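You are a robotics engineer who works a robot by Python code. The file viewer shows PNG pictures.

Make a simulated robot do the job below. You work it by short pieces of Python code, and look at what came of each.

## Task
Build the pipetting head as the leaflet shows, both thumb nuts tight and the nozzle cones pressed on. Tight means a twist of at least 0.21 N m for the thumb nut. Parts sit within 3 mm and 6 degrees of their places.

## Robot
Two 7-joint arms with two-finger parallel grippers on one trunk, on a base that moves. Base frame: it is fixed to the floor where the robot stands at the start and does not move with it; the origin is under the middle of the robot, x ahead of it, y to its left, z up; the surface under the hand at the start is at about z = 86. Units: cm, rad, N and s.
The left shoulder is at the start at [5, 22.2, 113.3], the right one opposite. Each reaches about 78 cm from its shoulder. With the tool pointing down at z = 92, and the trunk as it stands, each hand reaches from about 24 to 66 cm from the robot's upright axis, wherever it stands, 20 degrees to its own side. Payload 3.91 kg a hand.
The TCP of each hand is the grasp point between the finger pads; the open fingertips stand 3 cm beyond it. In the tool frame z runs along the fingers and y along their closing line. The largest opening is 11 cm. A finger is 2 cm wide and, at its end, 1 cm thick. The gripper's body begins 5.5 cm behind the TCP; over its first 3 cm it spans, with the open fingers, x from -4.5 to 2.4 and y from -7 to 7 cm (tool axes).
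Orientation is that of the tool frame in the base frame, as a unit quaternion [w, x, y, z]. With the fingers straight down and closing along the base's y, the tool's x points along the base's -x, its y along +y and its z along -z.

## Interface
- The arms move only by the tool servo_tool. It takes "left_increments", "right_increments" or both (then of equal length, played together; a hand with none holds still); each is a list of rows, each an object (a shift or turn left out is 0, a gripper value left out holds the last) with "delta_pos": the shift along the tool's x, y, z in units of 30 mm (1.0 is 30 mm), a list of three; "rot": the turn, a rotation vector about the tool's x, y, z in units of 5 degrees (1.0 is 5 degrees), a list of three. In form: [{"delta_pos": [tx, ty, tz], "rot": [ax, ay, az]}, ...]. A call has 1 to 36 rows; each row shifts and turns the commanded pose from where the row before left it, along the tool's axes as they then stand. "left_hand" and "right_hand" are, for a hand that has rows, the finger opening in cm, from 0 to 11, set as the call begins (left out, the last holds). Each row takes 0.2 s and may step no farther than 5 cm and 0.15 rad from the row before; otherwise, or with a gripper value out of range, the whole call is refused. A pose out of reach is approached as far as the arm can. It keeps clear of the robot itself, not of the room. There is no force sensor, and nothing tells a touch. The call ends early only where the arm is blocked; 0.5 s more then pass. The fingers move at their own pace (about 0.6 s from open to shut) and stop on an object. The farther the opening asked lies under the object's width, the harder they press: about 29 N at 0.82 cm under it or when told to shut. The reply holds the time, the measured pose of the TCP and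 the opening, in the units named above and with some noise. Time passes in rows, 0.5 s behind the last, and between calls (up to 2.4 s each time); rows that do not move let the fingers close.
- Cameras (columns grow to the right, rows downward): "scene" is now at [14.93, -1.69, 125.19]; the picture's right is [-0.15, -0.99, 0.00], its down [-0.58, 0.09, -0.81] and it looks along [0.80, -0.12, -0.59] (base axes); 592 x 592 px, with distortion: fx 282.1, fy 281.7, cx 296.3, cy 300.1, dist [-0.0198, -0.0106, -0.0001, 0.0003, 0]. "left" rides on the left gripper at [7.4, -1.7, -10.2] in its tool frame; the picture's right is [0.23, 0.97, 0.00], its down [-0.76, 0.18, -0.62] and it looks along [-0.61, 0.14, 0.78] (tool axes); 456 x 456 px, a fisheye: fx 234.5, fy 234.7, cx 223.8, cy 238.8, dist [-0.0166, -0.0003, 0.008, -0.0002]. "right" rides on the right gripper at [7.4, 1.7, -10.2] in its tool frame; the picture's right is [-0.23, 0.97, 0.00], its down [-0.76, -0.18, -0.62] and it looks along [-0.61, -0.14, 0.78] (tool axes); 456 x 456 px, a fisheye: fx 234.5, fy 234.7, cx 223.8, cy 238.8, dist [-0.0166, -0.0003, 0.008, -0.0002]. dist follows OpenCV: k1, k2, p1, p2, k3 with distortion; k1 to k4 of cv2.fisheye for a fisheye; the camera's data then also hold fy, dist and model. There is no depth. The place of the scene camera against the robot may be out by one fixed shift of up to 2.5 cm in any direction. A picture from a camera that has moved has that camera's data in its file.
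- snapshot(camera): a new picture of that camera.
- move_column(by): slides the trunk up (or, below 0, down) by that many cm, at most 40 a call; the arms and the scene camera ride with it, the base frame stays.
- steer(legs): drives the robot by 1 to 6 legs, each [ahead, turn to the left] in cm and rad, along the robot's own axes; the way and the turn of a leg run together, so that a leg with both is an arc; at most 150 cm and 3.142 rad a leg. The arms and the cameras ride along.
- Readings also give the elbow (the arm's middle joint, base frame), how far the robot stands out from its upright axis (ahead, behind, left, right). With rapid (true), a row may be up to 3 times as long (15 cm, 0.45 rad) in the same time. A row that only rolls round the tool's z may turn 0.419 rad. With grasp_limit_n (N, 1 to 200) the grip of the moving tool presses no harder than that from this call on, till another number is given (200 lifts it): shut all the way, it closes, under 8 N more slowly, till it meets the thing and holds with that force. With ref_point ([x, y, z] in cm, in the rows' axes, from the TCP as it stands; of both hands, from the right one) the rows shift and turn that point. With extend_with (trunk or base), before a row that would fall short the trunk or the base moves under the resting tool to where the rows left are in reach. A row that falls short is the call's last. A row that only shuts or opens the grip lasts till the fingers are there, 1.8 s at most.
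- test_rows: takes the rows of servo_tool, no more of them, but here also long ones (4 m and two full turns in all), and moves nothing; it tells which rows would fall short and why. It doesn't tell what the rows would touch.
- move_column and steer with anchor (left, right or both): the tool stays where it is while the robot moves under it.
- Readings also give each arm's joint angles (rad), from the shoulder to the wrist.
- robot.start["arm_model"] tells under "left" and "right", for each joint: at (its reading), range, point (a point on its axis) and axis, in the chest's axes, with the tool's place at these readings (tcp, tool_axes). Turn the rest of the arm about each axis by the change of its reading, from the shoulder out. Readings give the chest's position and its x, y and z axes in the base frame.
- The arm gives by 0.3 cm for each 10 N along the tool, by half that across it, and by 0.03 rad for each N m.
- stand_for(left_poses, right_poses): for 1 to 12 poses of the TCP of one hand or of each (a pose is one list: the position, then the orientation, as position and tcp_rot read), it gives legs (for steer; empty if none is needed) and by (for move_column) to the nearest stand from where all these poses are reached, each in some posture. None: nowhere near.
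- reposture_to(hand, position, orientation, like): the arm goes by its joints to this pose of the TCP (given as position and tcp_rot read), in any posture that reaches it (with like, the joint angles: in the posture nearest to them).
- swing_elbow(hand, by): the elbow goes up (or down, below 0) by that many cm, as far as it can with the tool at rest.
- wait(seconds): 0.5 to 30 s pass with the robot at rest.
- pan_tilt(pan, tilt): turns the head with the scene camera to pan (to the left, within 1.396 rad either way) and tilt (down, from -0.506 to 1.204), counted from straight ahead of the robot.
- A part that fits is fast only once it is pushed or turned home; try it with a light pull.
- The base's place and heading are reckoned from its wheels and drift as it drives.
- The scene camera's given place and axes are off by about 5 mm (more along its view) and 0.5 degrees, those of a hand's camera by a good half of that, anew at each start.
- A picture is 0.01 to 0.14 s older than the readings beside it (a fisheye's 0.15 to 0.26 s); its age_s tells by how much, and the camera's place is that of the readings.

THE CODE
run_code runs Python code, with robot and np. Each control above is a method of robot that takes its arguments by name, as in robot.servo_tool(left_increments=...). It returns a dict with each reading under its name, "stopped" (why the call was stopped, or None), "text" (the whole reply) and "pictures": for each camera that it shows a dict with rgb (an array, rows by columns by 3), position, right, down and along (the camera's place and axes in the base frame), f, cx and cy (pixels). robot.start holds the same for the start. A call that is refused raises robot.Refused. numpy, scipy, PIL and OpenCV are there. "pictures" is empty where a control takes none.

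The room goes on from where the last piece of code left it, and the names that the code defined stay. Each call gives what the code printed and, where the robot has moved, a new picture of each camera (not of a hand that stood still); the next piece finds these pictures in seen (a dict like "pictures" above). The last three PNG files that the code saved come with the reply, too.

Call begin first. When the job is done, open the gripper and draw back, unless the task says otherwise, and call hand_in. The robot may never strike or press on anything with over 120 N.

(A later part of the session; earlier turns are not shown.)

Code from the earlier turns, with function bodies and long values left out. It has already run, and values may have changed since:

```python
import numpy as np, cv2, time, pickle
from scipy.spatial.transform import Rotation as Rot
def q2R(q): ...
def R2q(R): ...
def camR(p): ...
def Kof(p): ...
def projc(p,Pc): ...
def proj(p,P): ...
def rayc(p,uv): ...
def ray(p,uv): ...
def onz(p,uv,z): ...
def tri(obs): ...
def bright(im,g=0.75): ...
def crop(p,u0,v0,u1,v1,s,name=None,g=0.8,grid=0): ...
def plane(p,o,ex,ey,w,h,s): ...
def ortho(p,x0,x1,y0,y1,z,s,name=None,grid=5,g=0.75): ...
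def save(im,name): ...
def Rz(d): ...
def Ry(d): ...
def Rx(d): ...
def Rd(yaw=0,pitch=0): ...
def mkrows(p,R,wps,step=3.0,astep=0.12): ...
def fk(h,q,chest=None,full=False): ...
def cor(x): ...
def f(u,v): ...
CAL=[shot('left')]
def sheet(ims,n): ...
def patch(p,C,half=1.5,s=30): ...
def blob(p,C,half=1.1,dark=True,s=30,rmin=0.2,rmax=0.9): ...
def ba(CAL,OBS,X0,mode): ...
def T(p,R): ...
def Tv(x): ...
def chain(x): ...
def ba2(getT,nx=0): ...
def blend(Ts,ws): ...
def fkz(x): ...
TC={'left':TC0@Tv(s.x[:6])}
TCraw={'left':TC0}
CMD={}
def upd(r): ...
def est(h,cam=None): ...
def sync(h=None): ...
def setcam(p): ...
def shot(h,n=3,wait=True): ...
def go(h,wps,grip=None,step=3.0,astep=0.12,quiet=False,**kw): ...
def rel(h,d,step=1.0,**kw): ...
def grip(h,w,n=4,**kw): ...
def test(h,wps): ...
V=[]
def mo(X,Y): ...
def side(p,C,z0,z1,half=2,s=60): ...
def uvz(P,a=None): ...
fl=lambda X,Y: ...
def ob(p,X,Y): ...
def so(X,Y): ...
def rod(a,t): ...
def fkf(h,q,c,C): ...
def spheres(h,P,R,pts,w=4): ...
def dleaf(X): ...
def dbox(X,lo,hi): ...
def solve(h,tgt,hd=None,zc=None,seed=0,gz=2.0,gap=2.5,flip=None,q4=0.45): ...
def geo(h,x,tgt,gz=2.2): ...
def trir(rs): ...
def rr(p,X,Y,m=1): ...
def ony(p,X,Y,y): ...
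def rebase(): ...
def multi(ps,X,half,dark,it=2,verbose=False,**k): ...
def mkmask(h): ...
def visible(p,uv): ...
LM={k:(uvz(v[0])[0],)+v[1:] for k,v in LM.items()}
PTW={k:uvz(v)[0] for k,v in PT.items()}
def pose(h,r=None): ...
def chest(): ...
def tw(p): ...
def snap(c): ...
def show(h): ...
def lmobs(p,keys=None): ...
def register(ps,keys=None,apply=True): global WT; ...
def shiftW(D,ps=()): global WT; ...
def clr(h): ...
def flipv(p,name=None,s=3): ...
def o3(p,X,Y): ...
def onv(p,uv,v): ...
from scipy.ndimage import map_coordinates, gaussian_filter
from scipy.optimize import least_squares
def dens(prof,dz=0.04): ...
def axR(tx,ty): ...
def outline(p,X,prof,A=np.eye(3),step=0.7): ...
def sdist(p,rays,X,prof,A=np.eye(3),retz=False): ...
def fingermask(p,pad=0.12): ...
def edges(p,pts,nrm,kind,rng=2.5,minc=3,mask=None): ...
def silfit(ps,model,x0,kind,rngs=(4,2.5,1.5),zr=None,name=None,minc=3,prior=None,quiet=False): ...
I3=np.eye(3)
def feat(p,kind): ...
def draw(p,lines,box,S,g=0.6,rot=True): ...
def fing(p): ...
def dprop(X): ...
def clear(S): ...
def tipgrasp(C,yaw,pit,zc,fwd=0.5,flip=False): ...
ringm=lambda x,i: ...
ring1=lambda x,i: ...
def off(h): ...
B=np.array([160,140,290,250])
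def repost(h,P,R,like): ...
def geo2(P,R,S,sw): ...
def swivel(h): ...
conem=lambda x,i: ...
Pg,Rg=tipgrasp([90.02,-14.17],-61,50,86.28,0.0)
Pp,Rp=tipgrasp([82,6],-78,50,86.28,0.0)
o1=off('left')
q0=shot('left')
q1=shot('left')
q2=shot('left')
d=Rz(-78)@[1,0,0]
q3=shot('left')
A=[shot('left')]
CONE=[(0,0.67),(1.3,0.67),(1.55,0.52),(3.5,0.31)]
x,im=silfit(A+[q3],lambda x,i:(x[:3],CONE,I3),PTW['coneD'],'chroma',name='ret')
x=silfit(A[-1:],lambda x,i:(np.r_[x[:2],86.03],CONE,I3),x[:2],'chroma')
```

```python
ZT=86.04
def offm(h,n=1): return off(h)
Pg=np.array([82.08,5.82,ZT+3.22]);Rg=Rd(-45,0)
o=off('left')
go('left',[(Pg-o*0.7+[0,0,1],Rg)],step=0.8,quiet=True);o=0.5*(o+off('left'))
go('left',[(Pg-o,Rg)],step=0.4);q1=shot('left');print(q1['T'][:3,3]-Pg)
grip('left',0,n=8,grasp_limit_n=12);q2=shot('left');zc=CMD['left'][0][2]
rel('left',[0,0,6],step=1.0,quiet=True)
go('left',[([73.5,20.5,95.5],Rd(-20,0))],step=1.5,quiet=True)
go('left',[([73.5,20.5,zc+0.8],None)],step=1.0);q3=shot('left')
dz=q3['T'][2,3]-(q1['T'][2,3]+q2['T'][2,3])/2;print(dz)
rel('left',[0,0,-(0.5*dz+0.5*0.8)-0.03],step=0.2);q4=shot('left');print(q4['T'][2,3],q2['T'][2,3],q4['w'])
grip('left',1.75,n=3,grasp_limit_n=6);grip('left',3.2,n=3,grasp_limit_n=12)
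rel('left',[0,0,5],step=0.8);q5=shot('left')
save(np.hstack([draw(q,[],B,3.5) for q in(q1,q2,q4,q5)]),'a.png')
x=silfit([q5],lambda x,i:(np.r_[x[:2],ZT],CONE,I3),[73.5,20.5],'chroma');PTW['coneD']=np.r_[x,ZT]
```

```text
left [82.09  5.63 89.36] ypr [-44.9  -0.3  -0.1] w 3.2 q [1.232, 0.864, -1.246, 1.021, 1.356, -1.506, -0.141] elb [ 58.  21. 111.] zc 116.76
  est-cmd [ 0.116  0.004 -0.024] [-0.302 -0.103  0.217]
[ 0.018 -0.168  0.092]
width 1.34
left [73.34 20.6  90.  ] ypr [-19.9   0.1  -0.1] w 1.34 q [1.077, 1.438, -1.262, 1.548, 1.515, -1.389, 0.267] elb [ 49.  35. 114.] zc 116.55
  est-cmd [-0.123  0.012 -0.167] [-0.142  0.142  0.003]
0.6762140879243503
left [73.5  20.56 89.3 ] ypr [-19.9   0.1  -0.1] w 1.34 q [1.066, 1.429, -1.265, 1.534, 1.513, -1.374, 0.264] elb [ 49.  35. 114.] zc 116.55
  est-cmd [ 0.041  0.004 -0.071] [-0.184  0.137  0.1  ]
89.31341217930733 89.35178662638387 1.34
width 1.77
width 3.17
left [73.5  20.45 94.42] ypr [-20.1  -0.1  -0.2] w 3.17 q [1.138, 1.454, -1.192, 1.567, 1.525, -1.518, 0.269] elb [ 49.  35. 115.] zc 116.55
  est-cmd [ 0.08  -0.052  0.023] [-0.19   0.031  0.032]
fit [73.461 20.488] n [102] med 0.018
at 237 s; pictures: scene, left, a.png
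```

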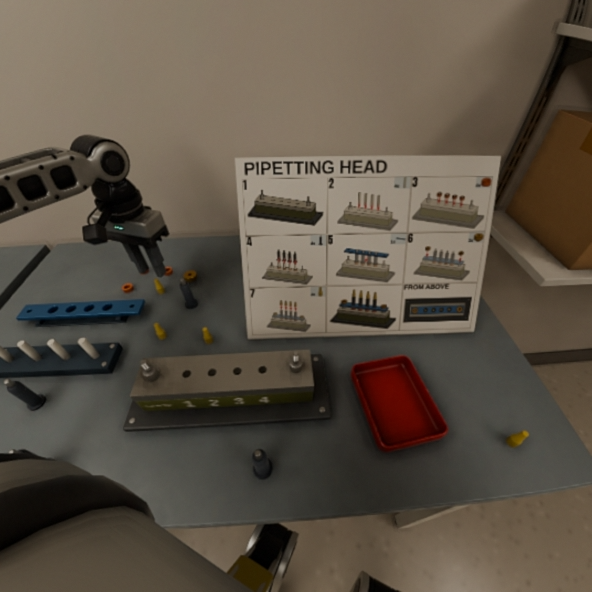

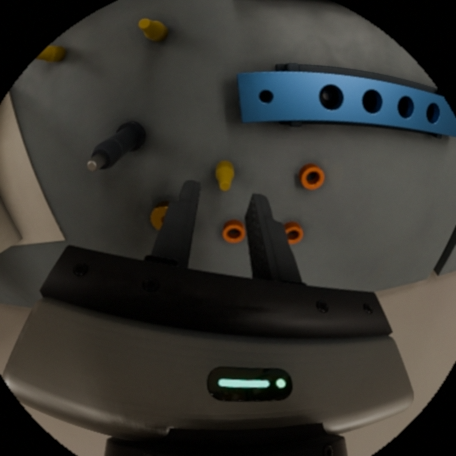

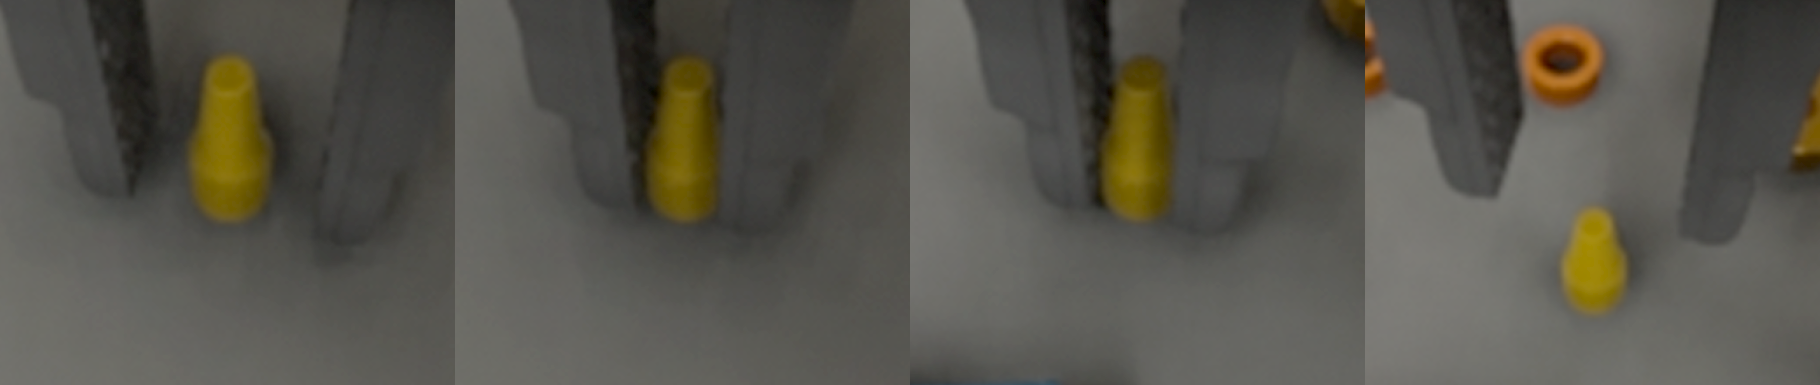

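```python
go('left',[([72,20,104],Rd(-20,0)),([62,10,107],Rd(-30,0))],step=2.5)
r=upd(robot.move_column(by=5));rebase()
r=upd(robot.steer(legs=[[-5,0],[0,float(np.radians(39.3))],[8,0],[0,float(np.radians(-10))]]));rebase();print(chest());show('left');show('right')
go('left',[([56,18,108],Rd(-20,0))])
p=shot('left');register([p]);register([p]);print(chest())
upd(robot.pan_tilt(pan=0.2,tilt=1.0));
```

```text
left [ 61.96  10.22 106.97] ypr [-30.2   0.    0. ] w 3.17 q [1.314, 1.41, -0.967, 2.073, 1.709, -1.895, 0.661] elb [ 50.  34. 116.] zc 116.86
  est-cmd [ 0.081  0.174 -0.077] [-0.08   0.017 -0.086]
(array([ 18.429,  -0.737, 121.97 ]), array([[ 1.   ,  0.022,  0.   ],
       [-0.022,  1.   ,  0.   ],
       [ 0.   ,  0.   ,  1.   ]]))
left [ 53.14  34.4  111.86] ypr [-1.9 -0.  -0.2] w 3.17 q [1.374, 1.422, -1.031, 2.075, 1.717, -1.881, 0.656] elb [ 31.  51. 122.] zc 121.97
right [ 49.99 -26.83 116.85] ypr [ 8.7 -4.8  0.4] w 10.99 q [2.395, 1.189, -1.937, 2.238, 1.99, -1.648, 0.846] elb [ 31. -50. 131.] zc 121.97
left [ 55.97  18.13 107.95] ypr [-19.9  -0.1   0.1] w 3.17 q [1.412, 0.915, -1.206, 2.101, 1.606, -1.826, 0.85] elb [ 44.  43. 119.] zc 121.93
  est-cmd [-0.004  0.209 -0.08 ] [ 0.081 -0.092  0.22 ]
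register ['h1', 'h2', 'h3', 'h4', 's1', 's2', 's3', 'r1', 'r2', 'r3'] [-0.204  0.412  0.724] res [0.01 0.02 0.03 0.01 0.03 0.03 0.01 0.05 0.05 0.05]
register ['h1', 'h2', 'h3', 'h4', 's1', 's2', 's3', 'r1', 'r2', 'r3'] [ 0.     0.    -0.001] res [0.01 0.02 0.03 0.01 0.03 0.03 0.01 0.05 0.05 0.05]
(array([ 18.393,  -0.726, 121.93 ]), array([[ 1.   ,  0.009, -0.   ],
       [-0.009,  1.   ,  0.   ],
       [ 0.   , -0.   ,  1.   ]]))
at 249 s; pictures: scene, right, left
```

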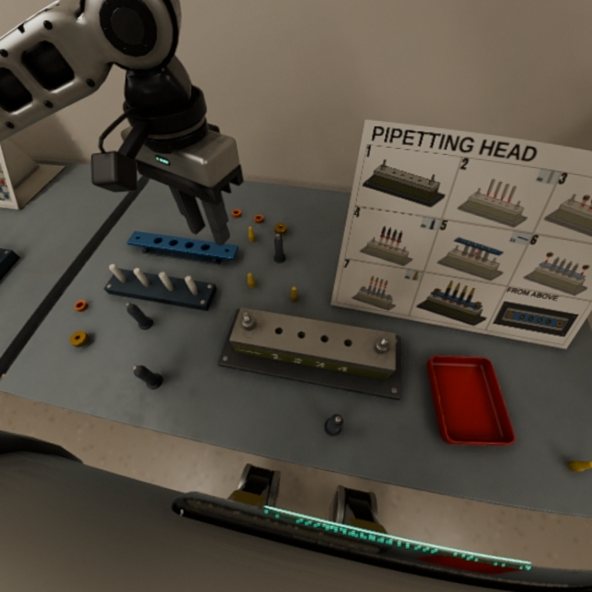

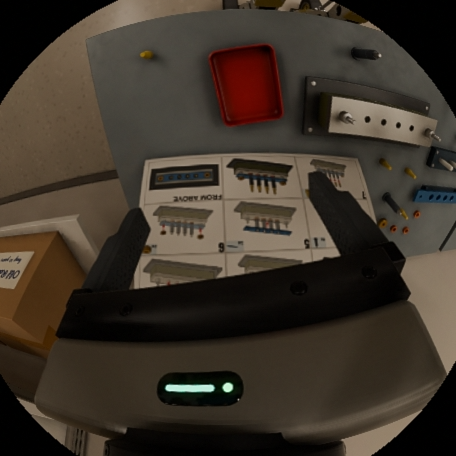

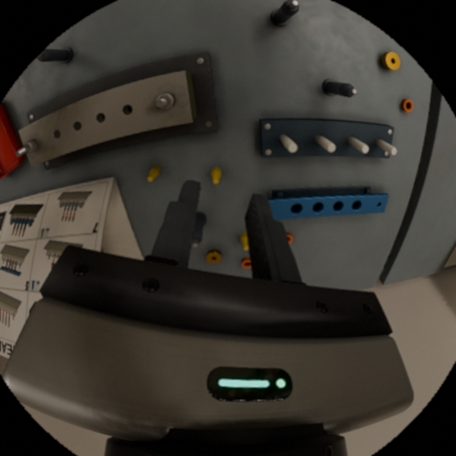

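```python
go('left',[([56,36,106],Rd(0,0))])
PR=[([52,-8,106],Rd(10,0)),([53,2,104],Rd(0,0)),([55,2,105],Rd(0,20)),([50,0,104],Rd(0,-12)),([52,3,105],Rx(14)@Rd(0,0)),([52,-2,105],Rx(-14)@Rd(0,0)),([51,-2,104],Rd(-45,0)),([50,-3,104],Rd(-85,0)),([52,3,111],Rd(-10,0)),([51,4,104],Rd(45,0)),([49.5,4,104],Rd(90,0)),([48,4,104],Rd(135,0)),([47,2,105],Rd(175,0)),([49.5,6,106],Rd(90,25)),([49,-6,106],Rd(80,35))]
test('right',PR)
CR=[]
for w in PR:
    go('right',[w],quiet=True);CR.append(shot('right'))
show('right')
save(bright(sheet([p['rgb'][:290] for p in CR],4)),'a.png')
```

```text
left [ 55.93  36.18 105.77] ypr [-0.3  0.1 -0.4] w 3.17 q [1.279, 1.388, -1.148, 1.97, 1.58, -1.712, 0.576] elb [ 31.  50. 121.] zc 121.93
  est-cmd [-0.052  0.22  -0.216] [-0.355 -0.012 -0.301]
every row is in reach
right [ 49.24  -6.04 106.04] ypr [ 79.7 -35.2   0.1] w 10.99 q [1.688, 0.892, -1.719, 2.4, 1.508, -0.869, 0.127] elb [ 43. -45. 124.] zc 122.29
at 283 s; pictures: scene, right, left, a.png
```

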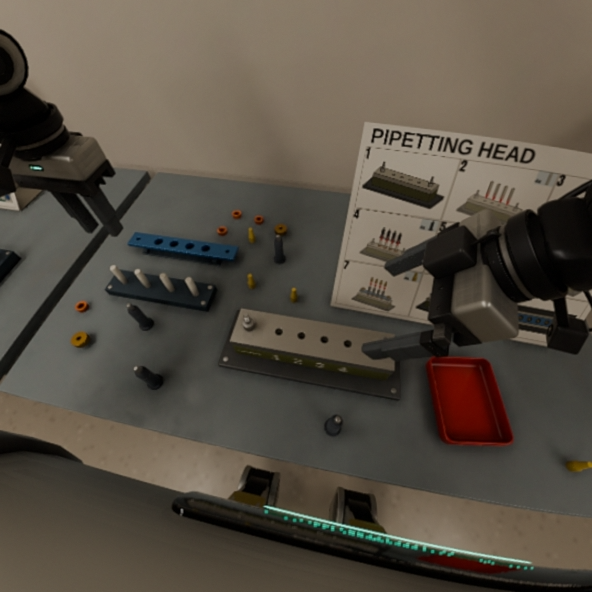

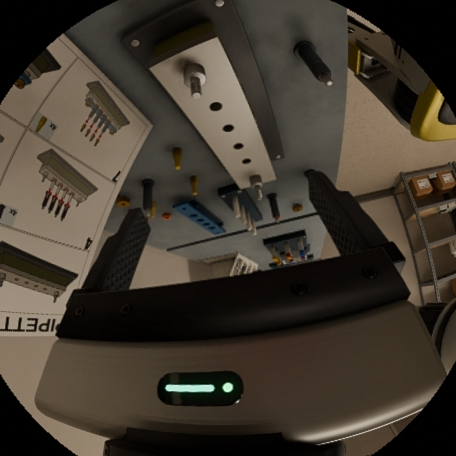

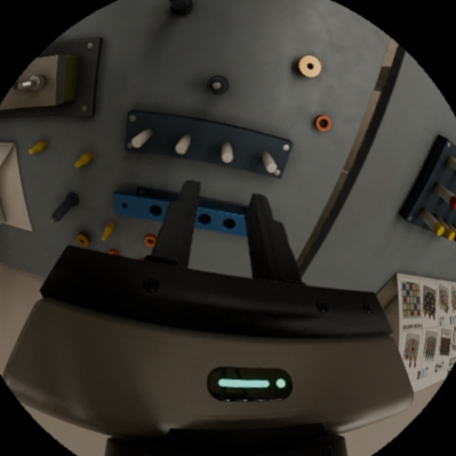

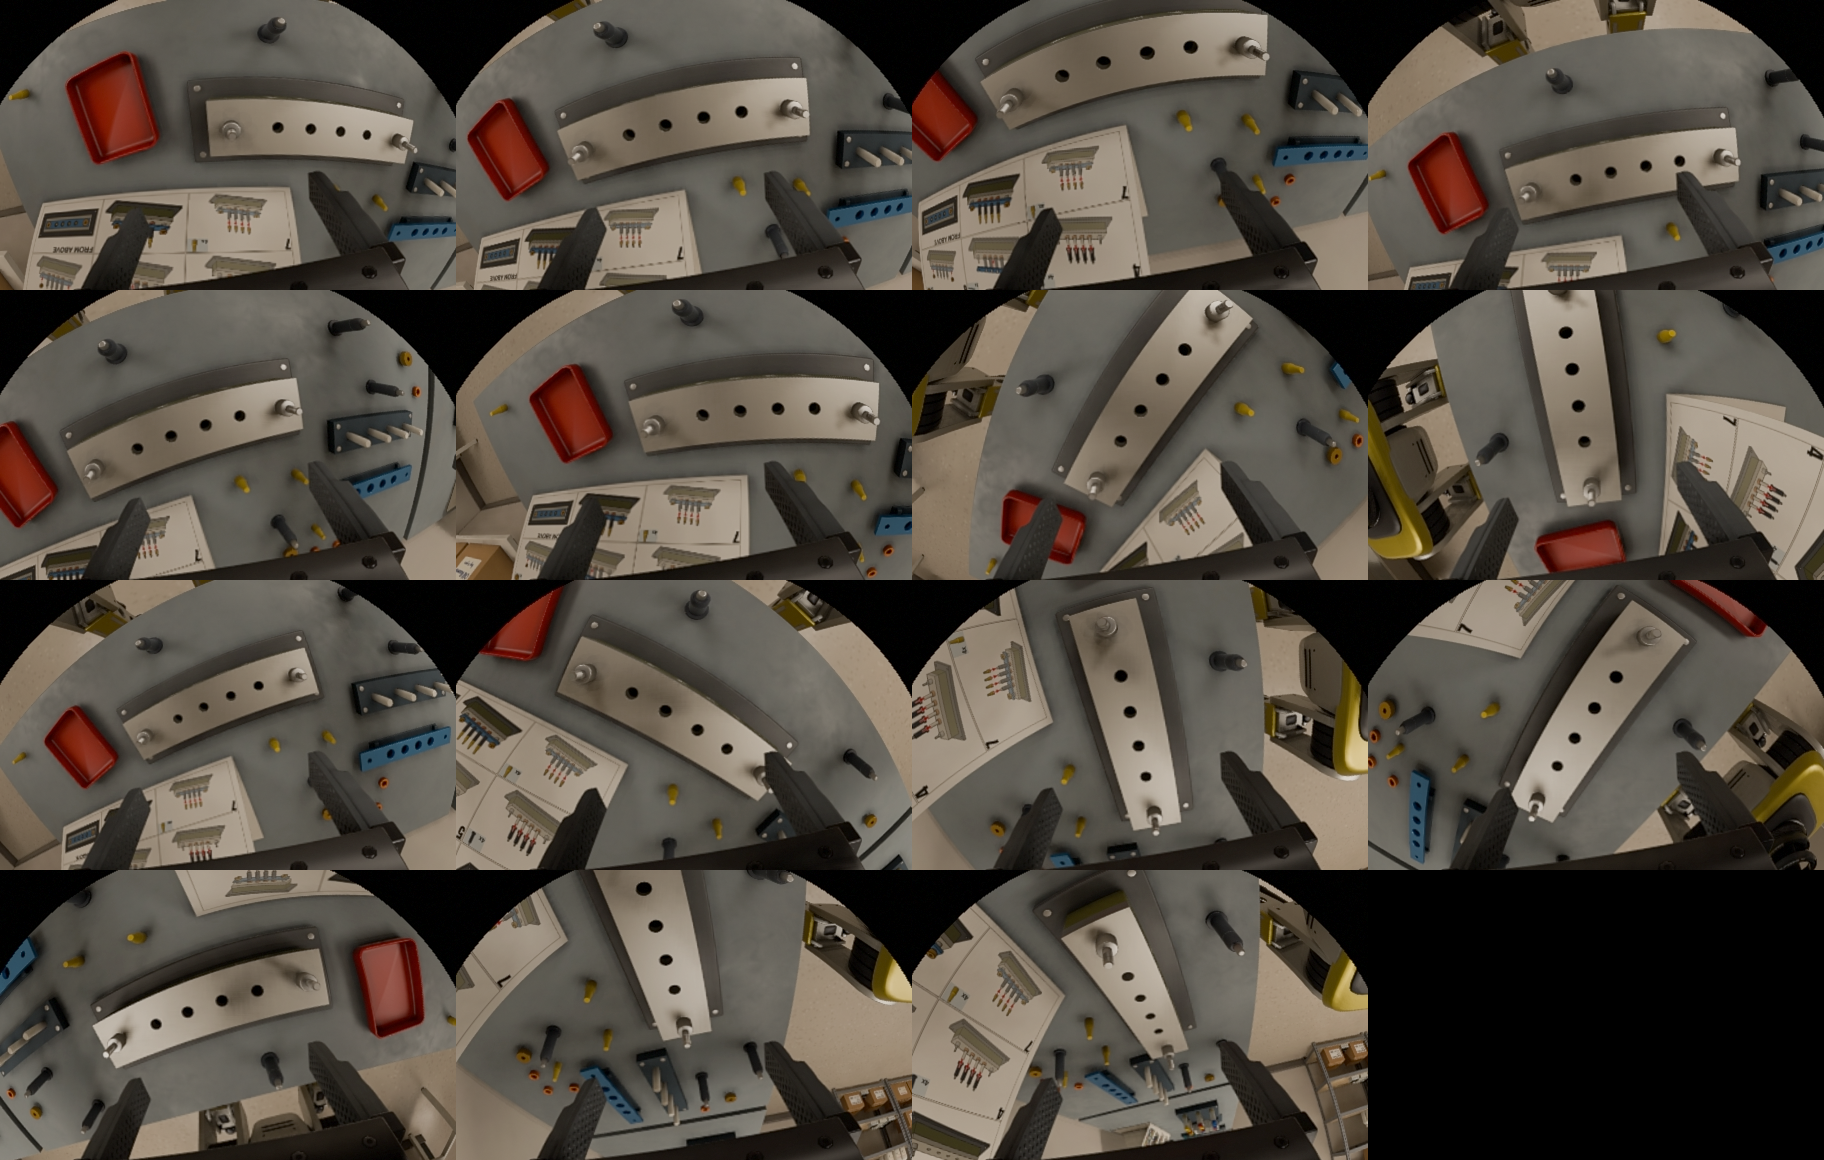

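```python
Ms=[np.linalg.inv(T(p['tp'],p['tR']))@T(p['raw']['position'],camR(p['raw'])) for p in CR]
TCraw['right']=blend(Ms,[1]*len(Ms));print(TCraw['right'][:3,3]);TC['right']=TCraw['right'].copy()
def reT(p):
    h=p['h'];Ts=[T(p['tp'],p['tR']),T(p['raw']['position'],camR(p['raw']))@np.linalg.inv(TCraw[h])];ws=[.72,.28]
    c,C=chest();c[2]=p['chest'][2];F=T(*fk(h,p['q'],(c,C)));F[2,3]=0.4*F[2,3]+0.6*blend(Ts,ws)[2,3]
    p['T']=blend(Ts+[F],ws+[2]);setcam(p)
for p in CR:reT(p)
LM['s4']=(np.array([53.85,-10.7,87.05]),0.75,False)
keys=list(LM)
def getobs(ps):
    o=[]
    for i,p in enumerate(ps):
        m=fingermask(p)
        for j,k in enumerate(keys):
            X,half,dark=LM[k];uv=proj(p,X)[0]
            if not(5<uv[0]<450 and 5<uv[1]<450) or m[int(uv[1])-4:int(uv[1])+5,int(uv[0])-4:int(uv[0])+5].any():continue
            if np.linalg.norm(X-p['position'])>36:continue
            b=blob(p,X,half,dark,rmin=0.45 if dark else 0.27,rmax=0.7 if dark else 0.5)
            if b:o.append((i,j,b[0]))
    return o
PS=CAL+V[:4]+CR;OO=getobs(PS);print(len(OO))
def fullba(PS,OO,intr=False):
    n=len(PS);X0=np.array([LM[k][0] for k in keys])
    def unpack(x): return dict(left=TC['left']@Tv(x[:6]),right=TC['right']@Tv(x[6:12])),x[12:18],x[18:18+X0.size].reshape(-1,3),x[18+X0.size:].reshape(n,6)
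    idx=[[k for k,o in enumerate(OO) if o[0]==i] for i in range(n)];UV=np.array([o[2] for o in OO]);J=np.array([o[1] for o in OO])
    def res(x):
        tc,it,X,dv=unpack(x);r=np.zeros((len(OO),2))
        for i,p in enumerate(PS):
            if not idx[i]:continue
            M=p['T']@Tv(dv[i])@tc[p['h']];k=it[:3] if p['h']=='left' else it[3:]
            u=projc(p,(X[J[idx[i]]]-M[:3,3])@M[:3,:3]);r[idx[i]]=(u-[p['cx'],p['cy']])*(1+k[0]/100)+[p['cx']+k[1],p['cy']+k[2]]-UV[idx[i]]
        return np.r_[r.ravel()/0.15,(dv/[.04,.04,.06,.0012,.0012,.0012]).ravel(),it/(np.array([0.5,1.5,1.5]*2) if intr else 1e-4)]
    s=least_squares(res,np.r_[np.zeros(18),X0.ravel(),np.zeros(6*n)],loss='soft_l1',x_scale='jac',max_nfev=25)
    tc,it,X,dv=unpack(s.x);r=s.fun[:2*len(OO)]*0.15
    print('cost',s.cost,'med',np.median(abs(r)),'intr',it,'dv',dv.std(0),'\n',tc['left'][:3,3],np.degrees(s.x[3:6]),tc['right'][:3,3],np.degrees(s.x[9:12]))
    for k,x in zip(keys,X):print(' ',k,x)
    return tc,it,X,dv
t0=time.time();b0=fullba(PS,OO);print(time.time()-t0);b1=fullba(PS,OO,True)
```

```text
[  7.302   1.699 -10.238]
196
cost 66.23764150480551 med 0.035926017163433244 intr [ 0.  0. -0. -0.  0. -0.] dv [0.028 0.031 0.052 0.    0.    0.001] 
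 [  7.249  -1.677 -10.326] [-0.04  -0.244  0.008] [  7.197   1.717 -10.19 ] [-0.139  0.094 -0.084]
  h1 [49.531  8.601 92.14 ]
  h2 [49.522  4.993 92.131]
  h3 [49.511  1.383 92.127]
  h4 [49.503 -2.228 92.138]
  s1 [45.215 17.095 87.152]
  s2 [ 45.121 -10.629  87.321]
  s3 [53.819 17.03  87.301]
  r1 [54.717 24.523 87.85 ]
  r2 [54.726 43.91  87.861]
  r3 [58.33  24.486 87.882]
  s4 [ 53.722 -10.645  87.298]
33.01381754875183
cost 64.45109051185551 med 0.03507920221147742 intr [-0.177  0.343 -0.86  -0.101  0.212 -0.538] dv [0.027 0.03  0.053 0.    0.    0.001] 
 [  7.244  -1.675 -10.276] [ 0.114 -0.161  0.027] [  7.199   1.717 -10.165] [-0.048  0.149 -0.081]
  h1 [49.53   8.6   92.144]
  h2 [49.522  4.993 92.129]
  h3 [49.511  1.382 92.125]
  h4 [49.503 -2.229 92.137]
  s1 [45.213 17.092 87.173]
  s2 [ 45.123 -10.632  87.337]
  s3 [53.818 17.034 87.313]
  r1 [54.715 24.531 87.866]
  r2 [54.714 43.899 87.916]
  r3 [58.328 24.494 87.898]
  s4 [ 53.723 -10.647  87.312]
at 283 s; pictures: none, as the robot has not moved
```

```python
tc,it,X,dv=b0
TC.update(tc)
for p,d_ in zip(PS,dv): p['T']=p['T']@Tv(d_);setcam(p)
c=X[:4].mean(0);ang=np.degrees(np.arctan2(X[0,0]-X[3,0],X[0,1]-X[3,1]));print(c,ang)
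D=T([49.5,3.2,0],Rz(ang))@T([-c[0],-c[1],0],I3)
for k,x in zip(keys,X): LM[k]=((D@np.r_[x,1])[:3],)+LM[k][1:];print(k,LM[k][0])
for p in PS: p['T']=D@p['T'];setcam(p)
# the stand's own frame: keep the mean correction of the right-hand views out of WT, they agree within noise
shiftW(D)
ZB=92.13
def rectpts(a,b,z,c=(49.5,3.2),n=30):
    t=np.linspace(-0.93,0.93,n);t2=np.linspace(-0.8,0.8,8);o=[];nn=[]
    for sg in(-1,1):
        o+=[[c[0]+sg*a,c[1]+b*x,z] for x in t];nn+=[[sg,0,0]]*len(t)
        o+=[[c[0]+a*x,c[1]+sg*b,z] for x in t2];nn+=[[0,sg,0]]*len(t2)
    return np.array(o),np.array(nn,float)
def lineedges(p,P,N,kind,rng=2,minc=8,mask=None):
    Tn=np.cross([0,0,1],N);uv=proj(p,P);t=proj(p,P+0.1*Tn)-uv;n=np.c_[-t[:,1],t[:,0]];n/=np.linalg.norm(n,axis=1)[:,None];n*=np.sign(((proj(p,P+0.1*N)-uv)*n).sum(1))[:,None]
    if mask is None:mask=cv2.dilate(fingermask(p),np.ones((5,5),np.uint8))
    o=[]
    f=gaussian_filter(feat(p,kind),0.5);s=np.arange(-rng-0.5,rng+0.51,0.125)
    Q=uv[:,None]+s[None,:,None]*n[:,None];g=-np.gradient(map_coordinates(f,[Q[...,1],Q[...,0]],order=3,mode='nearest'),0.125,axis=1)
    j=g.argmax(1);i=np.arange(len(j));ok=(j>2)&(j<len(s)-3)&(g[i,j]>minc)&(uv.min(1)>4)&(uv.max(1)<451)
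    wg=np.clip(g-0.75*g[i,j][:,None],0,None)*(np.abs(s[None]-s[j][:,None])<1.5);so=(wg*s).sum(1)/(wg.sum(1)+1e-9);E=uv+so[:,None]*n
    ok&=mask[np.clip(np.round(E[:,1]).astype(int),0,455),np.clip(np.round(E[:,0]).astype(int),0,455)]==0
    return P[ok],N[ok],E[ok],n[ok]
P,N=rectpts(2.8,11.95,ZB)
for p in CR[:13:2]+CAL[:14:2]:
    P_,N_,E,n=lineedges(p,P,N,'bright',4);W=onz(p,E,ZB)-[49.5,3.2,0]
    print(p['h'],[ '%.3f'%np.median((W*N_).sum(1)[(N_==k).all(1)]) if (N_==k).all(1).sum()>3 else '  -  ' for k in([1,0,0],[-1,0,0],[0,1,0],[0,-1,0])],(p['position']-[49.5,3.2,0]).round(0))
save(np.hstack([side(CR[14],[49.5,-6.95],90.5,98,1.8,90),side(CR[13],[49.5,13.35],90.5,98,1.8,90),side(CR[1],[49.5,13.35],90.5,98,1.8,90),side(CR[7],[49.5,-6.95],90.5,98,1.8,90),side(CR[0],[49.5,13.35],90.5,98,1.8,90)]),'a.png')
```

```text
[49.517  3.187 92.134] 0.15162155898023869
h1 [49.5    8.613 92.14 ]
h2 [49.501  5.006 92.131]
h3 [49.499  1.396 92.127]
h4 [49.5   -2.215 92.138]
s1 [45.162 17.096 87.152]
s2 [ 45.141 -10.628  87.321]
s3 [53.765 17.054 87.301]
r1 [54.643 24.55  87.85 ]
r2 [54.601 43.937 87.861]
r3 [58.257 24.522 87.882]
s4 [ 53.742 -10.621  87.298]
right ['3.016', '3.020', '12.576', '  -  '] [ -5. -11. 116.]
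right ['3.027', '2.990', '  -  ', '  -  '] [ -5.   0. 112.]
right ['3.036', '3.014', '  -  ', '  -  '] [ -5.  -1. 116.]
right ['3.031', '3.004', '  -  ', '  -  '] [ -2.   1. 114.]
right ['3.049', '3.013', '  -  ', '12.564'] [ -4.   3. 121.]
right ['3.040', '3.025', '12.586', '  -  '] [ -2.  -6. 114.]
right ['3.021', '3.019', '  -  ', '  -  '] [  5.  -4. 115.]
left ['2.996', '3.019', '  -  ', '12.556'] [ -8.   6. 116.]
left ['3.041', '3.032', '  -  ', '  -  '] [ -3.   2. 111.]
left ['3.045', '3.016', '  -  ', '  -  '] [ -4.   2. 115.]
left ['3.029', '3.041', '  -  ', '  -  '] [ -2.  -1. 114.]
left ['3.059', '3.034', '12.564', '  -  '] [ -3.  -4. 122.]
left ['3.051', '3.012', '  -  ', '  -  '] [  0.   6. 114.]
left ['3.059', '3.030', '  -  ', '  -  '] [  4.   6. 115.]
at 283 s; pictures: a.png
```

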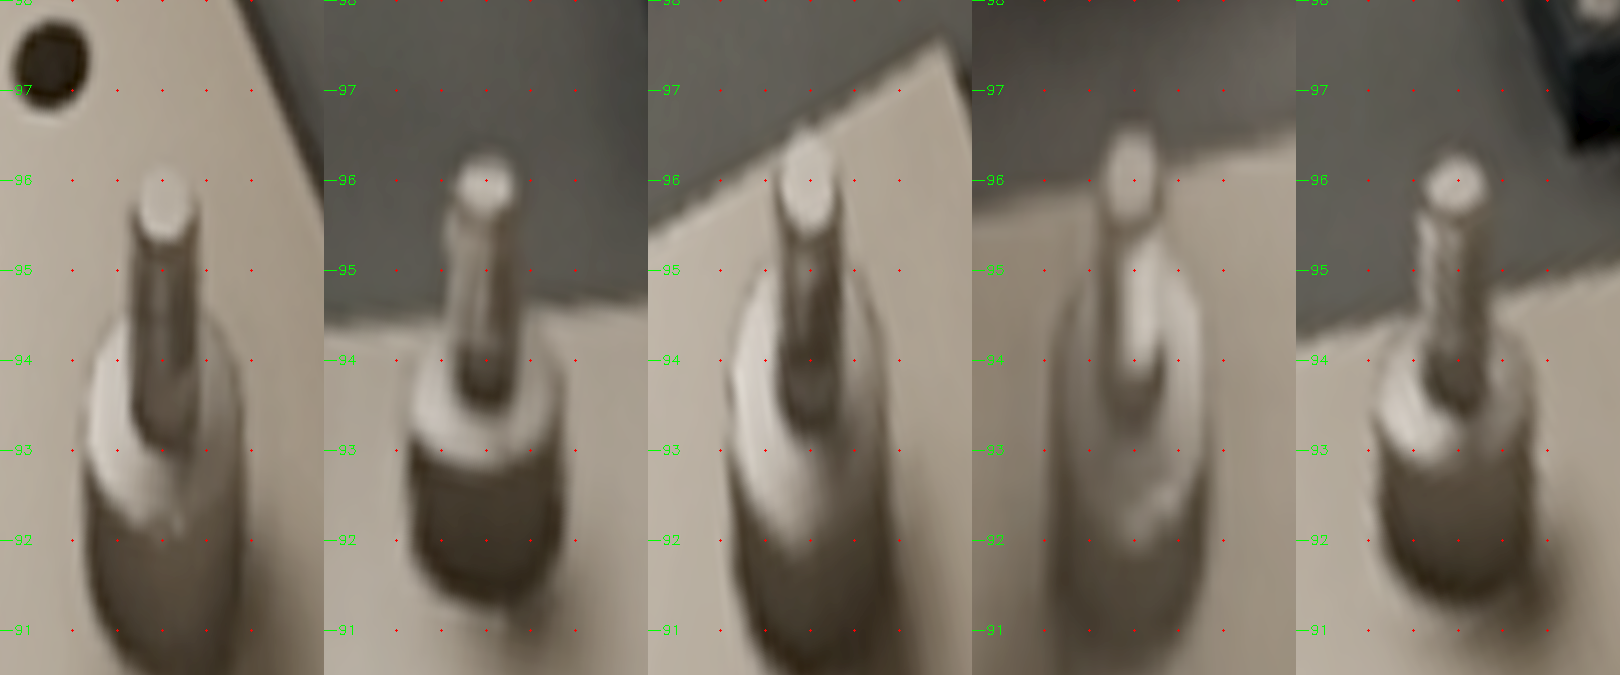

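```python
lib8=r'''
RECTS=[(rectpts(3.03,12.57,ZB),'bright')]
def pnp(p,skip=(),quiet=False,maxd=32,lines=True):
    T0=p.setdefault('T0',p['T'].copy());m=cv2.dilate(fingermask(p),np.ones((7,7),np.uint8));x=np.zeros(6);tc=TC[p['h']]
    for it in range(2):
        ob=[]
        for k,(X,half,dark) in LM.items():
            if k in skip or np.linalg.norm(X-p['position'])>maxd:continue
            uv=proj(p,X)[0]
            if not(5<uv[0]<450 and 5<uv[1]<450) or m[int(uv[1]),int(uv[0])]:continue
            b=blob(p,X,half,dark,rmin=0.52 if dark else 0.29,rmax=0.66 if dark else 0.47)
            if b and np.linalg.norm(b[2]-X)<(0.5 if it==0 else 0.15):ob.append((k,X,b[0]))
        L=[lineedges(p,P,N,kind,3.5 if it==0 else 1.5,8,m) for (P,N),kind in RECTS] if lines else []
        L=[l for l in L if len(l[0])]
        def res(x):
            M=T0@Tv(x)@tc;r=[x/[.07,.07,.08,.0015,.0015,.0015]]
            for k,X,uv in ob:r.append((projc(p,(X-M[:3,3])@M[:3,:3])[0]-uv)/0.15)
            for P,N,E,n in L:r.append(((projc(p,(P-M[:3,3])@M[:3,:3])-E)*n).sum(1)/0.35)
            return np.concatenate(r)
        def rho(z):
            r=np.array([np.log1p(z/4)*4,1/(1+z/4),-1/(1+z/4)**2/4]);r[0,:6]=z[:6];r[1,:6]=1;r[2,:6]=0;return r
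        s=least_squares(res,x,loss=rho if it else 'soft_l1',x_scale=[1,1,1,.02,.02,.02]);x=s.x
        p['T']=T0@Tv(x);setcam(p)
    sd=np.sqrt(np.diag(np.linalg.inv(s.jac.T@s.jac)))
    if not quiet:print(' pnp',p['h'],[o[0] for o in ob],sum(len(l[0]) for l in L),'d',(p['T']-T0)[:3,3].round(3),'sd',sd[:3].round(3),'med %.2f'%np.median(abs(s.fun[6:])) if len(s.fun)>6 else '','tcp',p['T'][:3,3].round(3))
    return p
def look(h,n=3,wait=True,**k): return pnp(shot(h,n,wait),**k)
'''
open('lib8.py','w').write(lib8); exec(lib8)
go('right',[([47.5,-13,104],Rd(78,45))]);pr=look('right')
RP=[]
for w in [([57,33,101],Rd(0,0)),([56.5,35,100],Rd(-45,0)),([56.5,32,100],Rd(-90,0)),([56.6,26.7,97],Rd(-90,0))]:
    go('left',[w],quiet=True);RP.append(look('left'))
show('left')
PIS=lambda r=0.58:[(-4.0,r),(-0.12,r),(0,r-0.12)]
ims=[]
for k in('p1','p2','p3','p4'):
    x,im=silfit(RP,lambda x,i:(x[:3],PIS(x[3]),axR(x[4],x[5])),np.r_[PTW[k],0.58,0,0],'bright',zr=(-3.6,0),name='ret',minc=8);PTW[k]=x[:3];ims+=im
save(sheet(ims[:4]+ims[-4:],4),'a.png')
```

```text
right [ 47.73 -13.09 104.19] ypr [ 78.1 -45.1  -0.4] w 10.99 q [1.541, 1.34, -1.766, 2.503, 1.593, -0.674, -0.302] elb [ 32. -52. 122.] zc 122.29
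  est-cmd [ 0.17  -0.091  0.196] [ 0.07  -0.406 -0.208]
 pnp right ['h3', 'h4', 's2', 's4'] 73 d [-0.01  -0.039 -0.016] sd [0.018 0.021 0.038] med 0.29 tcp [ 47.654 -13.108 104.163]
 pnp left ['s3', 'r1', 'r2'] 8 d [-0.     0.031 -0.058] sd [0.02  0.026 0.021] med 0.39 tcp [ 56.86   33.131 100.855]
 pnp left ['r1', 'r2'] 18 d [ 0.068  0.019 -0.162] sd [0.021 0.024 0.024] med 0.15 tcp [ 56.487  34.959 100.081]
 pnp left ['r2', 'r3'] 0 d [ 0.019  0.039 -0.052] sd [0.025 0.022 0.028] med 0.38 tcp [ 56.491  31.891 100.051]
 pnp left ['s1', 'r3'] 0 d [ 0.009  0.007 -0.159] sd [0.025 0.02  0.042] med 0.57 tcp [56.581 26.355 96.973]
left [56.65 26.26 97.11] ypr [-90.   -0.   -0.3] w 3.17 q [1.213, 1.147, -1.349, 2.047, 1.396, -1.545, -0.677] elb [ 37.  48. 118.] zc 121.9
fit [56.427 41.75  92.179  0.574  0.015  0.013] n [66, 62, 50, 0] med 0.014
fit [56.439 36.738 92.146  0.589 -0.002  0.002] n [66, 65, 51, 65] med 0.012
fit [56.453 31.738 92.196  0.594  0.009  0.004] n [65, 11, 70, 61] med 0.016
fit [56.466 26.725 92.121  0.602 -0.     0.004] n [60, 76, 79, 86] med 0.015
at 292 s; pictures: scene, right, left, a.png
```

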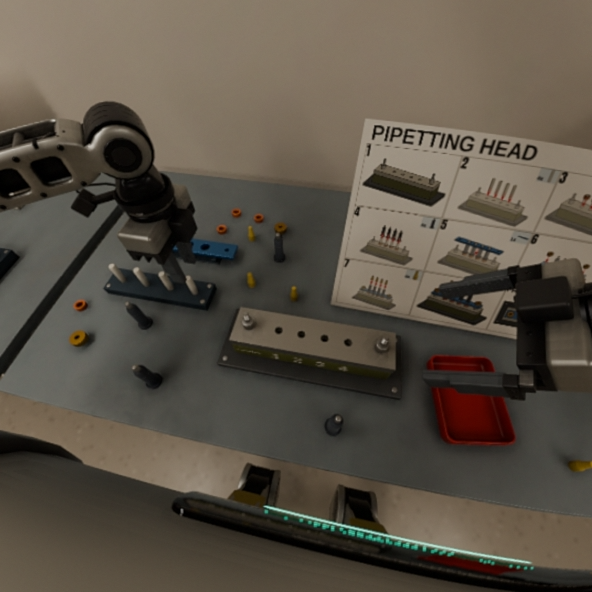

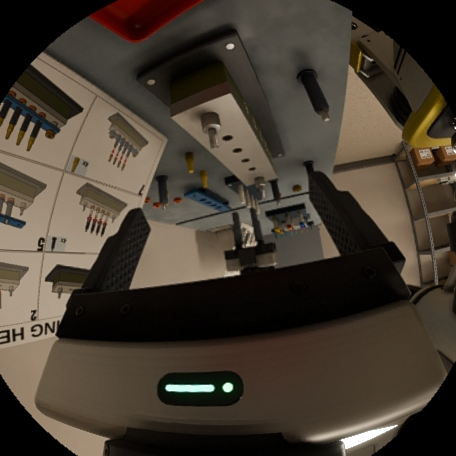

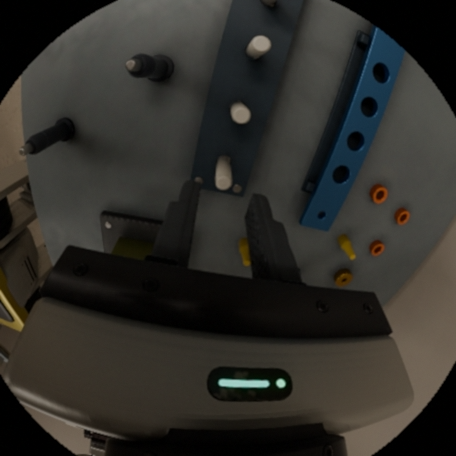

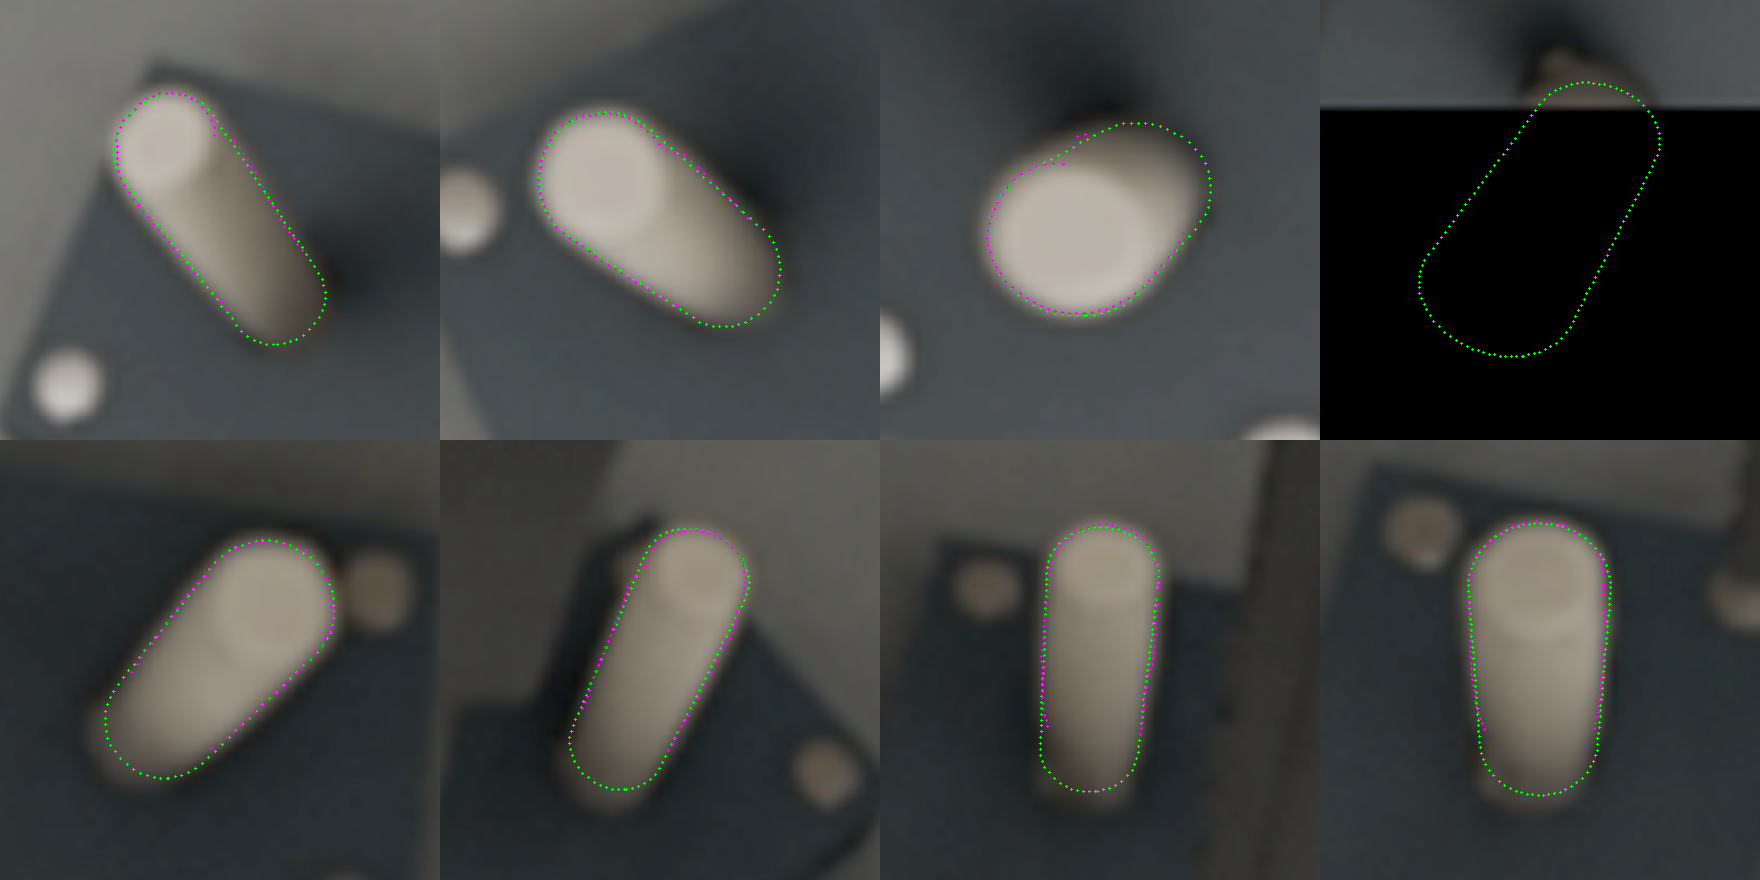

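```python
def align(h,P,R,tol=0.03,n=4,gain=0.9,rot=True,zgain=None,**k):
    P=np.array(P,float)
    for i in range(n+1):
        p=look(h,quiet=True,**k);e=P-p['T'][:3,3];er=Rot.from_matrix(R@p['T'][:3,:3].T).as_rotvec()
        print('  align e',e.round(3),np.degrees(er).round(2),'pnp d',(p['T']-p['T0'])[:3,3].round(2))
        if (np.abs(e[:2]).max()<tol and abs(e[2])<2.5*tol and np.abs(er).max()<0.004) or i==n:break
        Rn=Rot.from_rotvec(er*(0.8 if rot and np.abs(er).max()>0.002 else 0)).as_matrix()@CMD[h][1]
        go(h,[(CMD[h][0]+e*gain,Rn)],step=0.3,quiet=True)
    return p
R90=Rd(-90,0)
Pg=np.r_[PTW['p4'][:2],93.15]
e=Pg-RP[-1]['T'][:3,3]
rel('left',e,step=0.8,quiet=True)
q1=align('left',Pg,R90,n=5)
x,im=silfit([q1],lambda x,i:(np.r_[x[:2],92.15],PIS(0.595),I3),PTW['p4'][:2],'bright',zr=(-3.6,0),name='ret',minc=8)
print('in tool',(np.r_[x,92.15]-q1['T'][:3,3])@q1['T'][:3,:3]);save(im[0],'a.png')
```

```text
align e [-0.078 -0.165 -0.13 ] [-0.01 -0.29 -0.01] pnp d [0. 0. 0.]
  align e [ 0.079 -0.136 -0.018] [-0.02 -0.31 -0.06] pnp d [0. 0. 0.]
  align e [ 0.044 -0.039  0.05 ] [-0.14  0.23 -0.08] pnp d [0. 0. 0.]
  align e [ 0.015  0.072 -0.085] [-0.14  0.26 -0.13] pnp d [0. 0. 0.]
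  align e [-0.009  0.074  0.123] [ 0.5  -0.13  0.43] pnp d [0. 0. 0.]
  align e [ 0.013 -0.027 -0.082] [-0.16  0.23 -0.04] pnp d [0. 0. 0.]
fit [56.452 26.716] n [104] med 0.012
in tool [-0.039 -0.005  1.082]
at 299 s; pictures: scene, left, a.png
```

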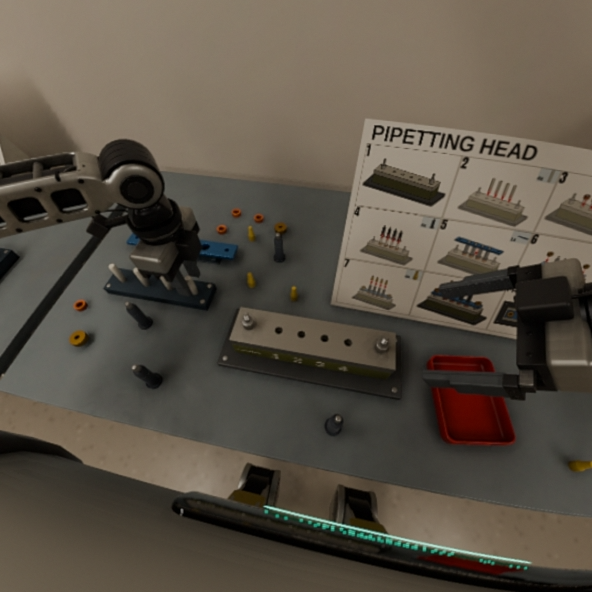

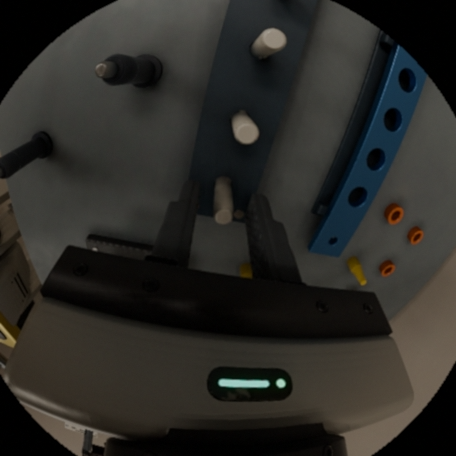

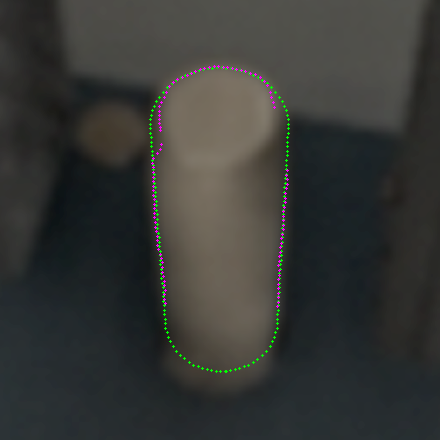

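```python
grip('left',0,n=8,grasp_limit_n=15);q2=shot('left')
rel('left',[0,0,3.0],step=0.3,quiet=True);q3=shot('left')
rel('left',[0,0,7.0],step=1.5,quiet=True)
go('left',[([49.5,8.61,103.2],R90)],step=2.0);q4=look('left');pr=look('right',wait=False)
B2=np.array([170,150,280,250])
save(np.hstack([draw(q,[],B2,4) for q in(q1,q2,q3,q4)]),'a.png');print(q4['w'])
uv=proj(pr,[49.5,8.6,96])[0];b=np.round(np.r_[uv-45,uv+45]);save(draw(pr,[],b,9),'b.png')
```

```text
width 1.09
left [ 49.44   8.4  103.48] ypr [-89.8   0.2  -0. ] w 1.09 q [1.353, 0.613, -1.335, 2.246, 1.499, -1.77, 0.044] elb [ 49.  37. 117.] zc 122.1
  est-cmd [-0.055 -0.208  0.287] [0.197 0.019 0.165]
 pnp left ['h1', 's1', 's3', 'r1', 'r3'] 36 d [ 0.014  0.057 -0.01 ] sd [0.019 0.017 0.029] med 0.27 tcp [ 49.434   8.429 103.427]
 pnp right ['h3', 'h4', 's2', 's4'] 60 d [ 0.015 -0.04   0.003] sd [0.017 0.021 0.041] med 0.35 tcp [ 47.687 -13.112 104.17 ]
1.09
at 309 s; pictures: scene, left, a.png, b.png
```

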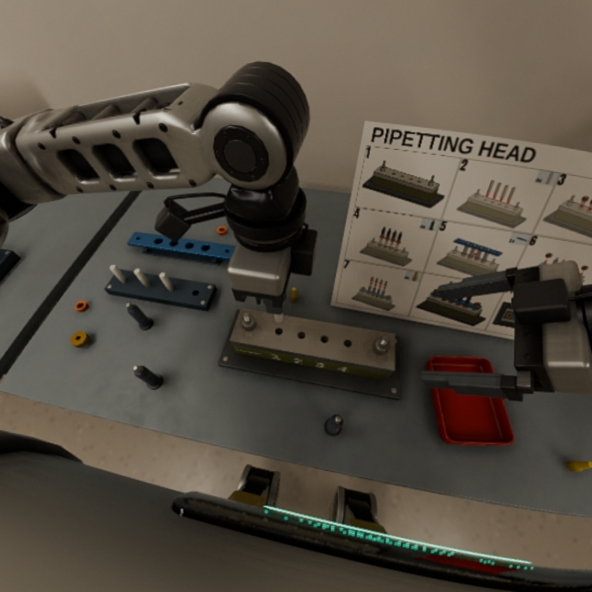

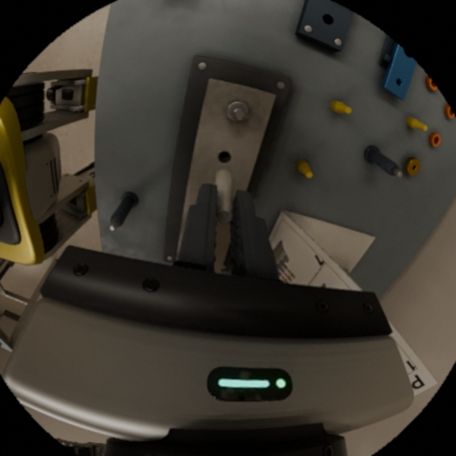

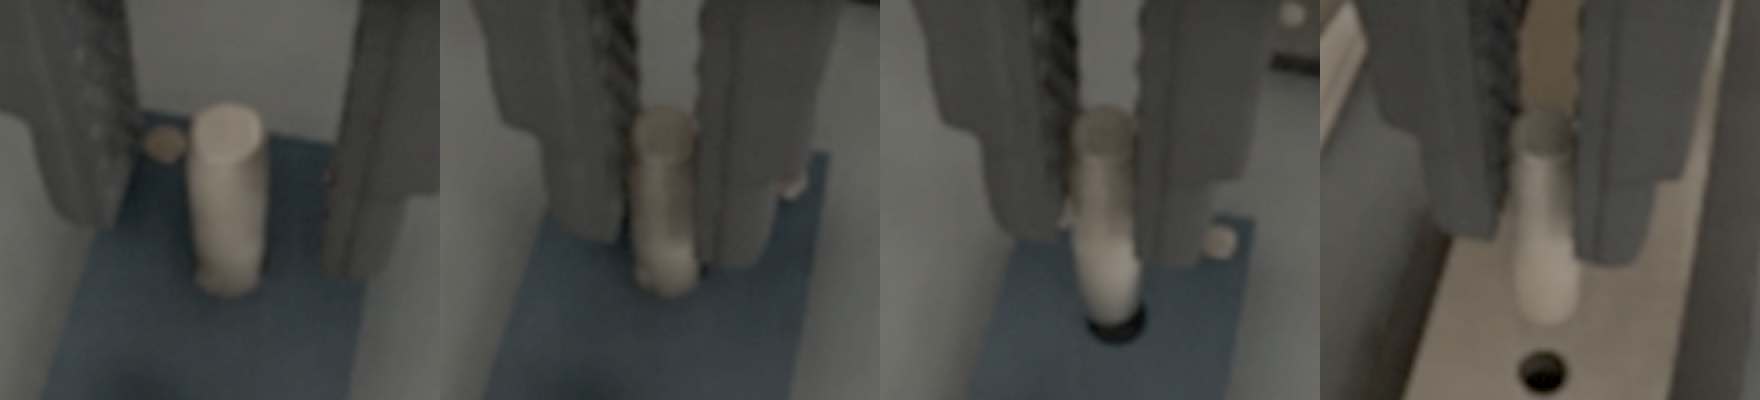

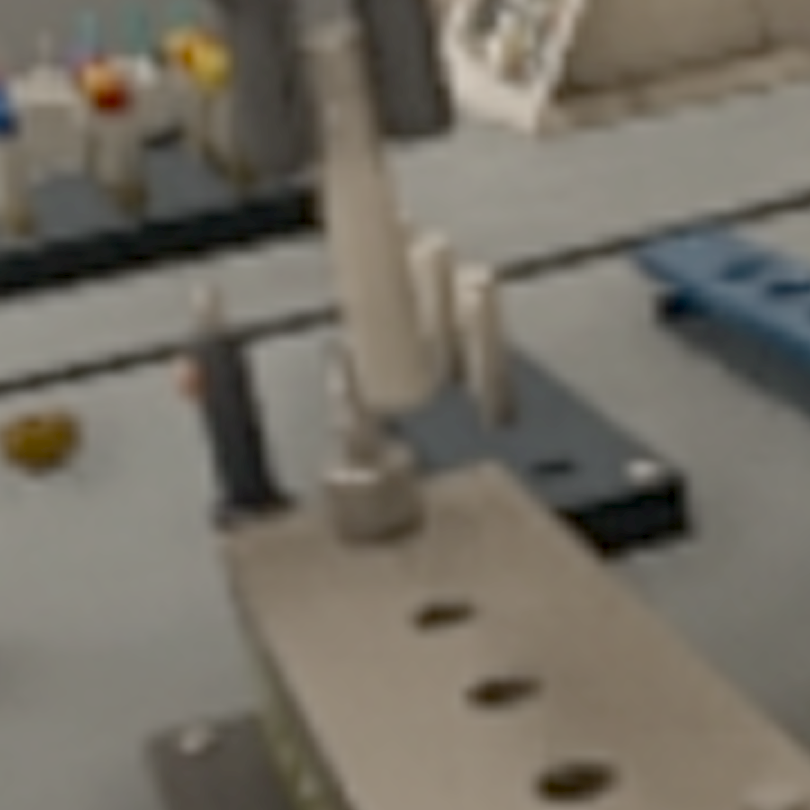

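```python
FLIP=np.diag([-1,1,-1.])
def inhand(Ts,prof):
    "x=(x,y,z in tool of the part's origin, lean x, lean y); the part's z axis is the tool's -z"
    def m(x,i):
        M=Ts[i];return M[:3,3]+M[:3,:3]@x[:3],prof(x),M[:3,:3]@FLIP@axR(x[3],x[4])
    return m
PISF=lambda L,r=0.595:[(-L,r-0.12),(-L+0.12,r),(-0.12,r),(0,r-0.12)]
x0=[-0.04,0,1.08,0,0,6.0]
x,im=silfit([q3,q4,pr],inhand([q3['T'],q4['T'],q4['T']],lambda x:PISF(x[5])),x0,'any',rngs=(2.5,1.5,1.2),name='ret',minc=4,prior=[0.1,0.1,0.3,3,3,0]);save(sheet(im,3),'a.png')
X,prof,A_=inhand([q4['T']],lambda x:PISF(x[5]))(x,0);print('bottom world',X-A_[:,2]*x[5],'tool',(X-A_[:,2]*x[5]-q4['T'][:3,3])@q4['T'][:3,:3])
```

```text
fit [-0.058 -0.066  1.06  -0.004 -0.014  6.166] n [54, 64, 100] med 0.023
bottom world [49.443  8.353 96.201] tool [-0.084  0.024  7.226]
at 309 s; pictures: a.png
```

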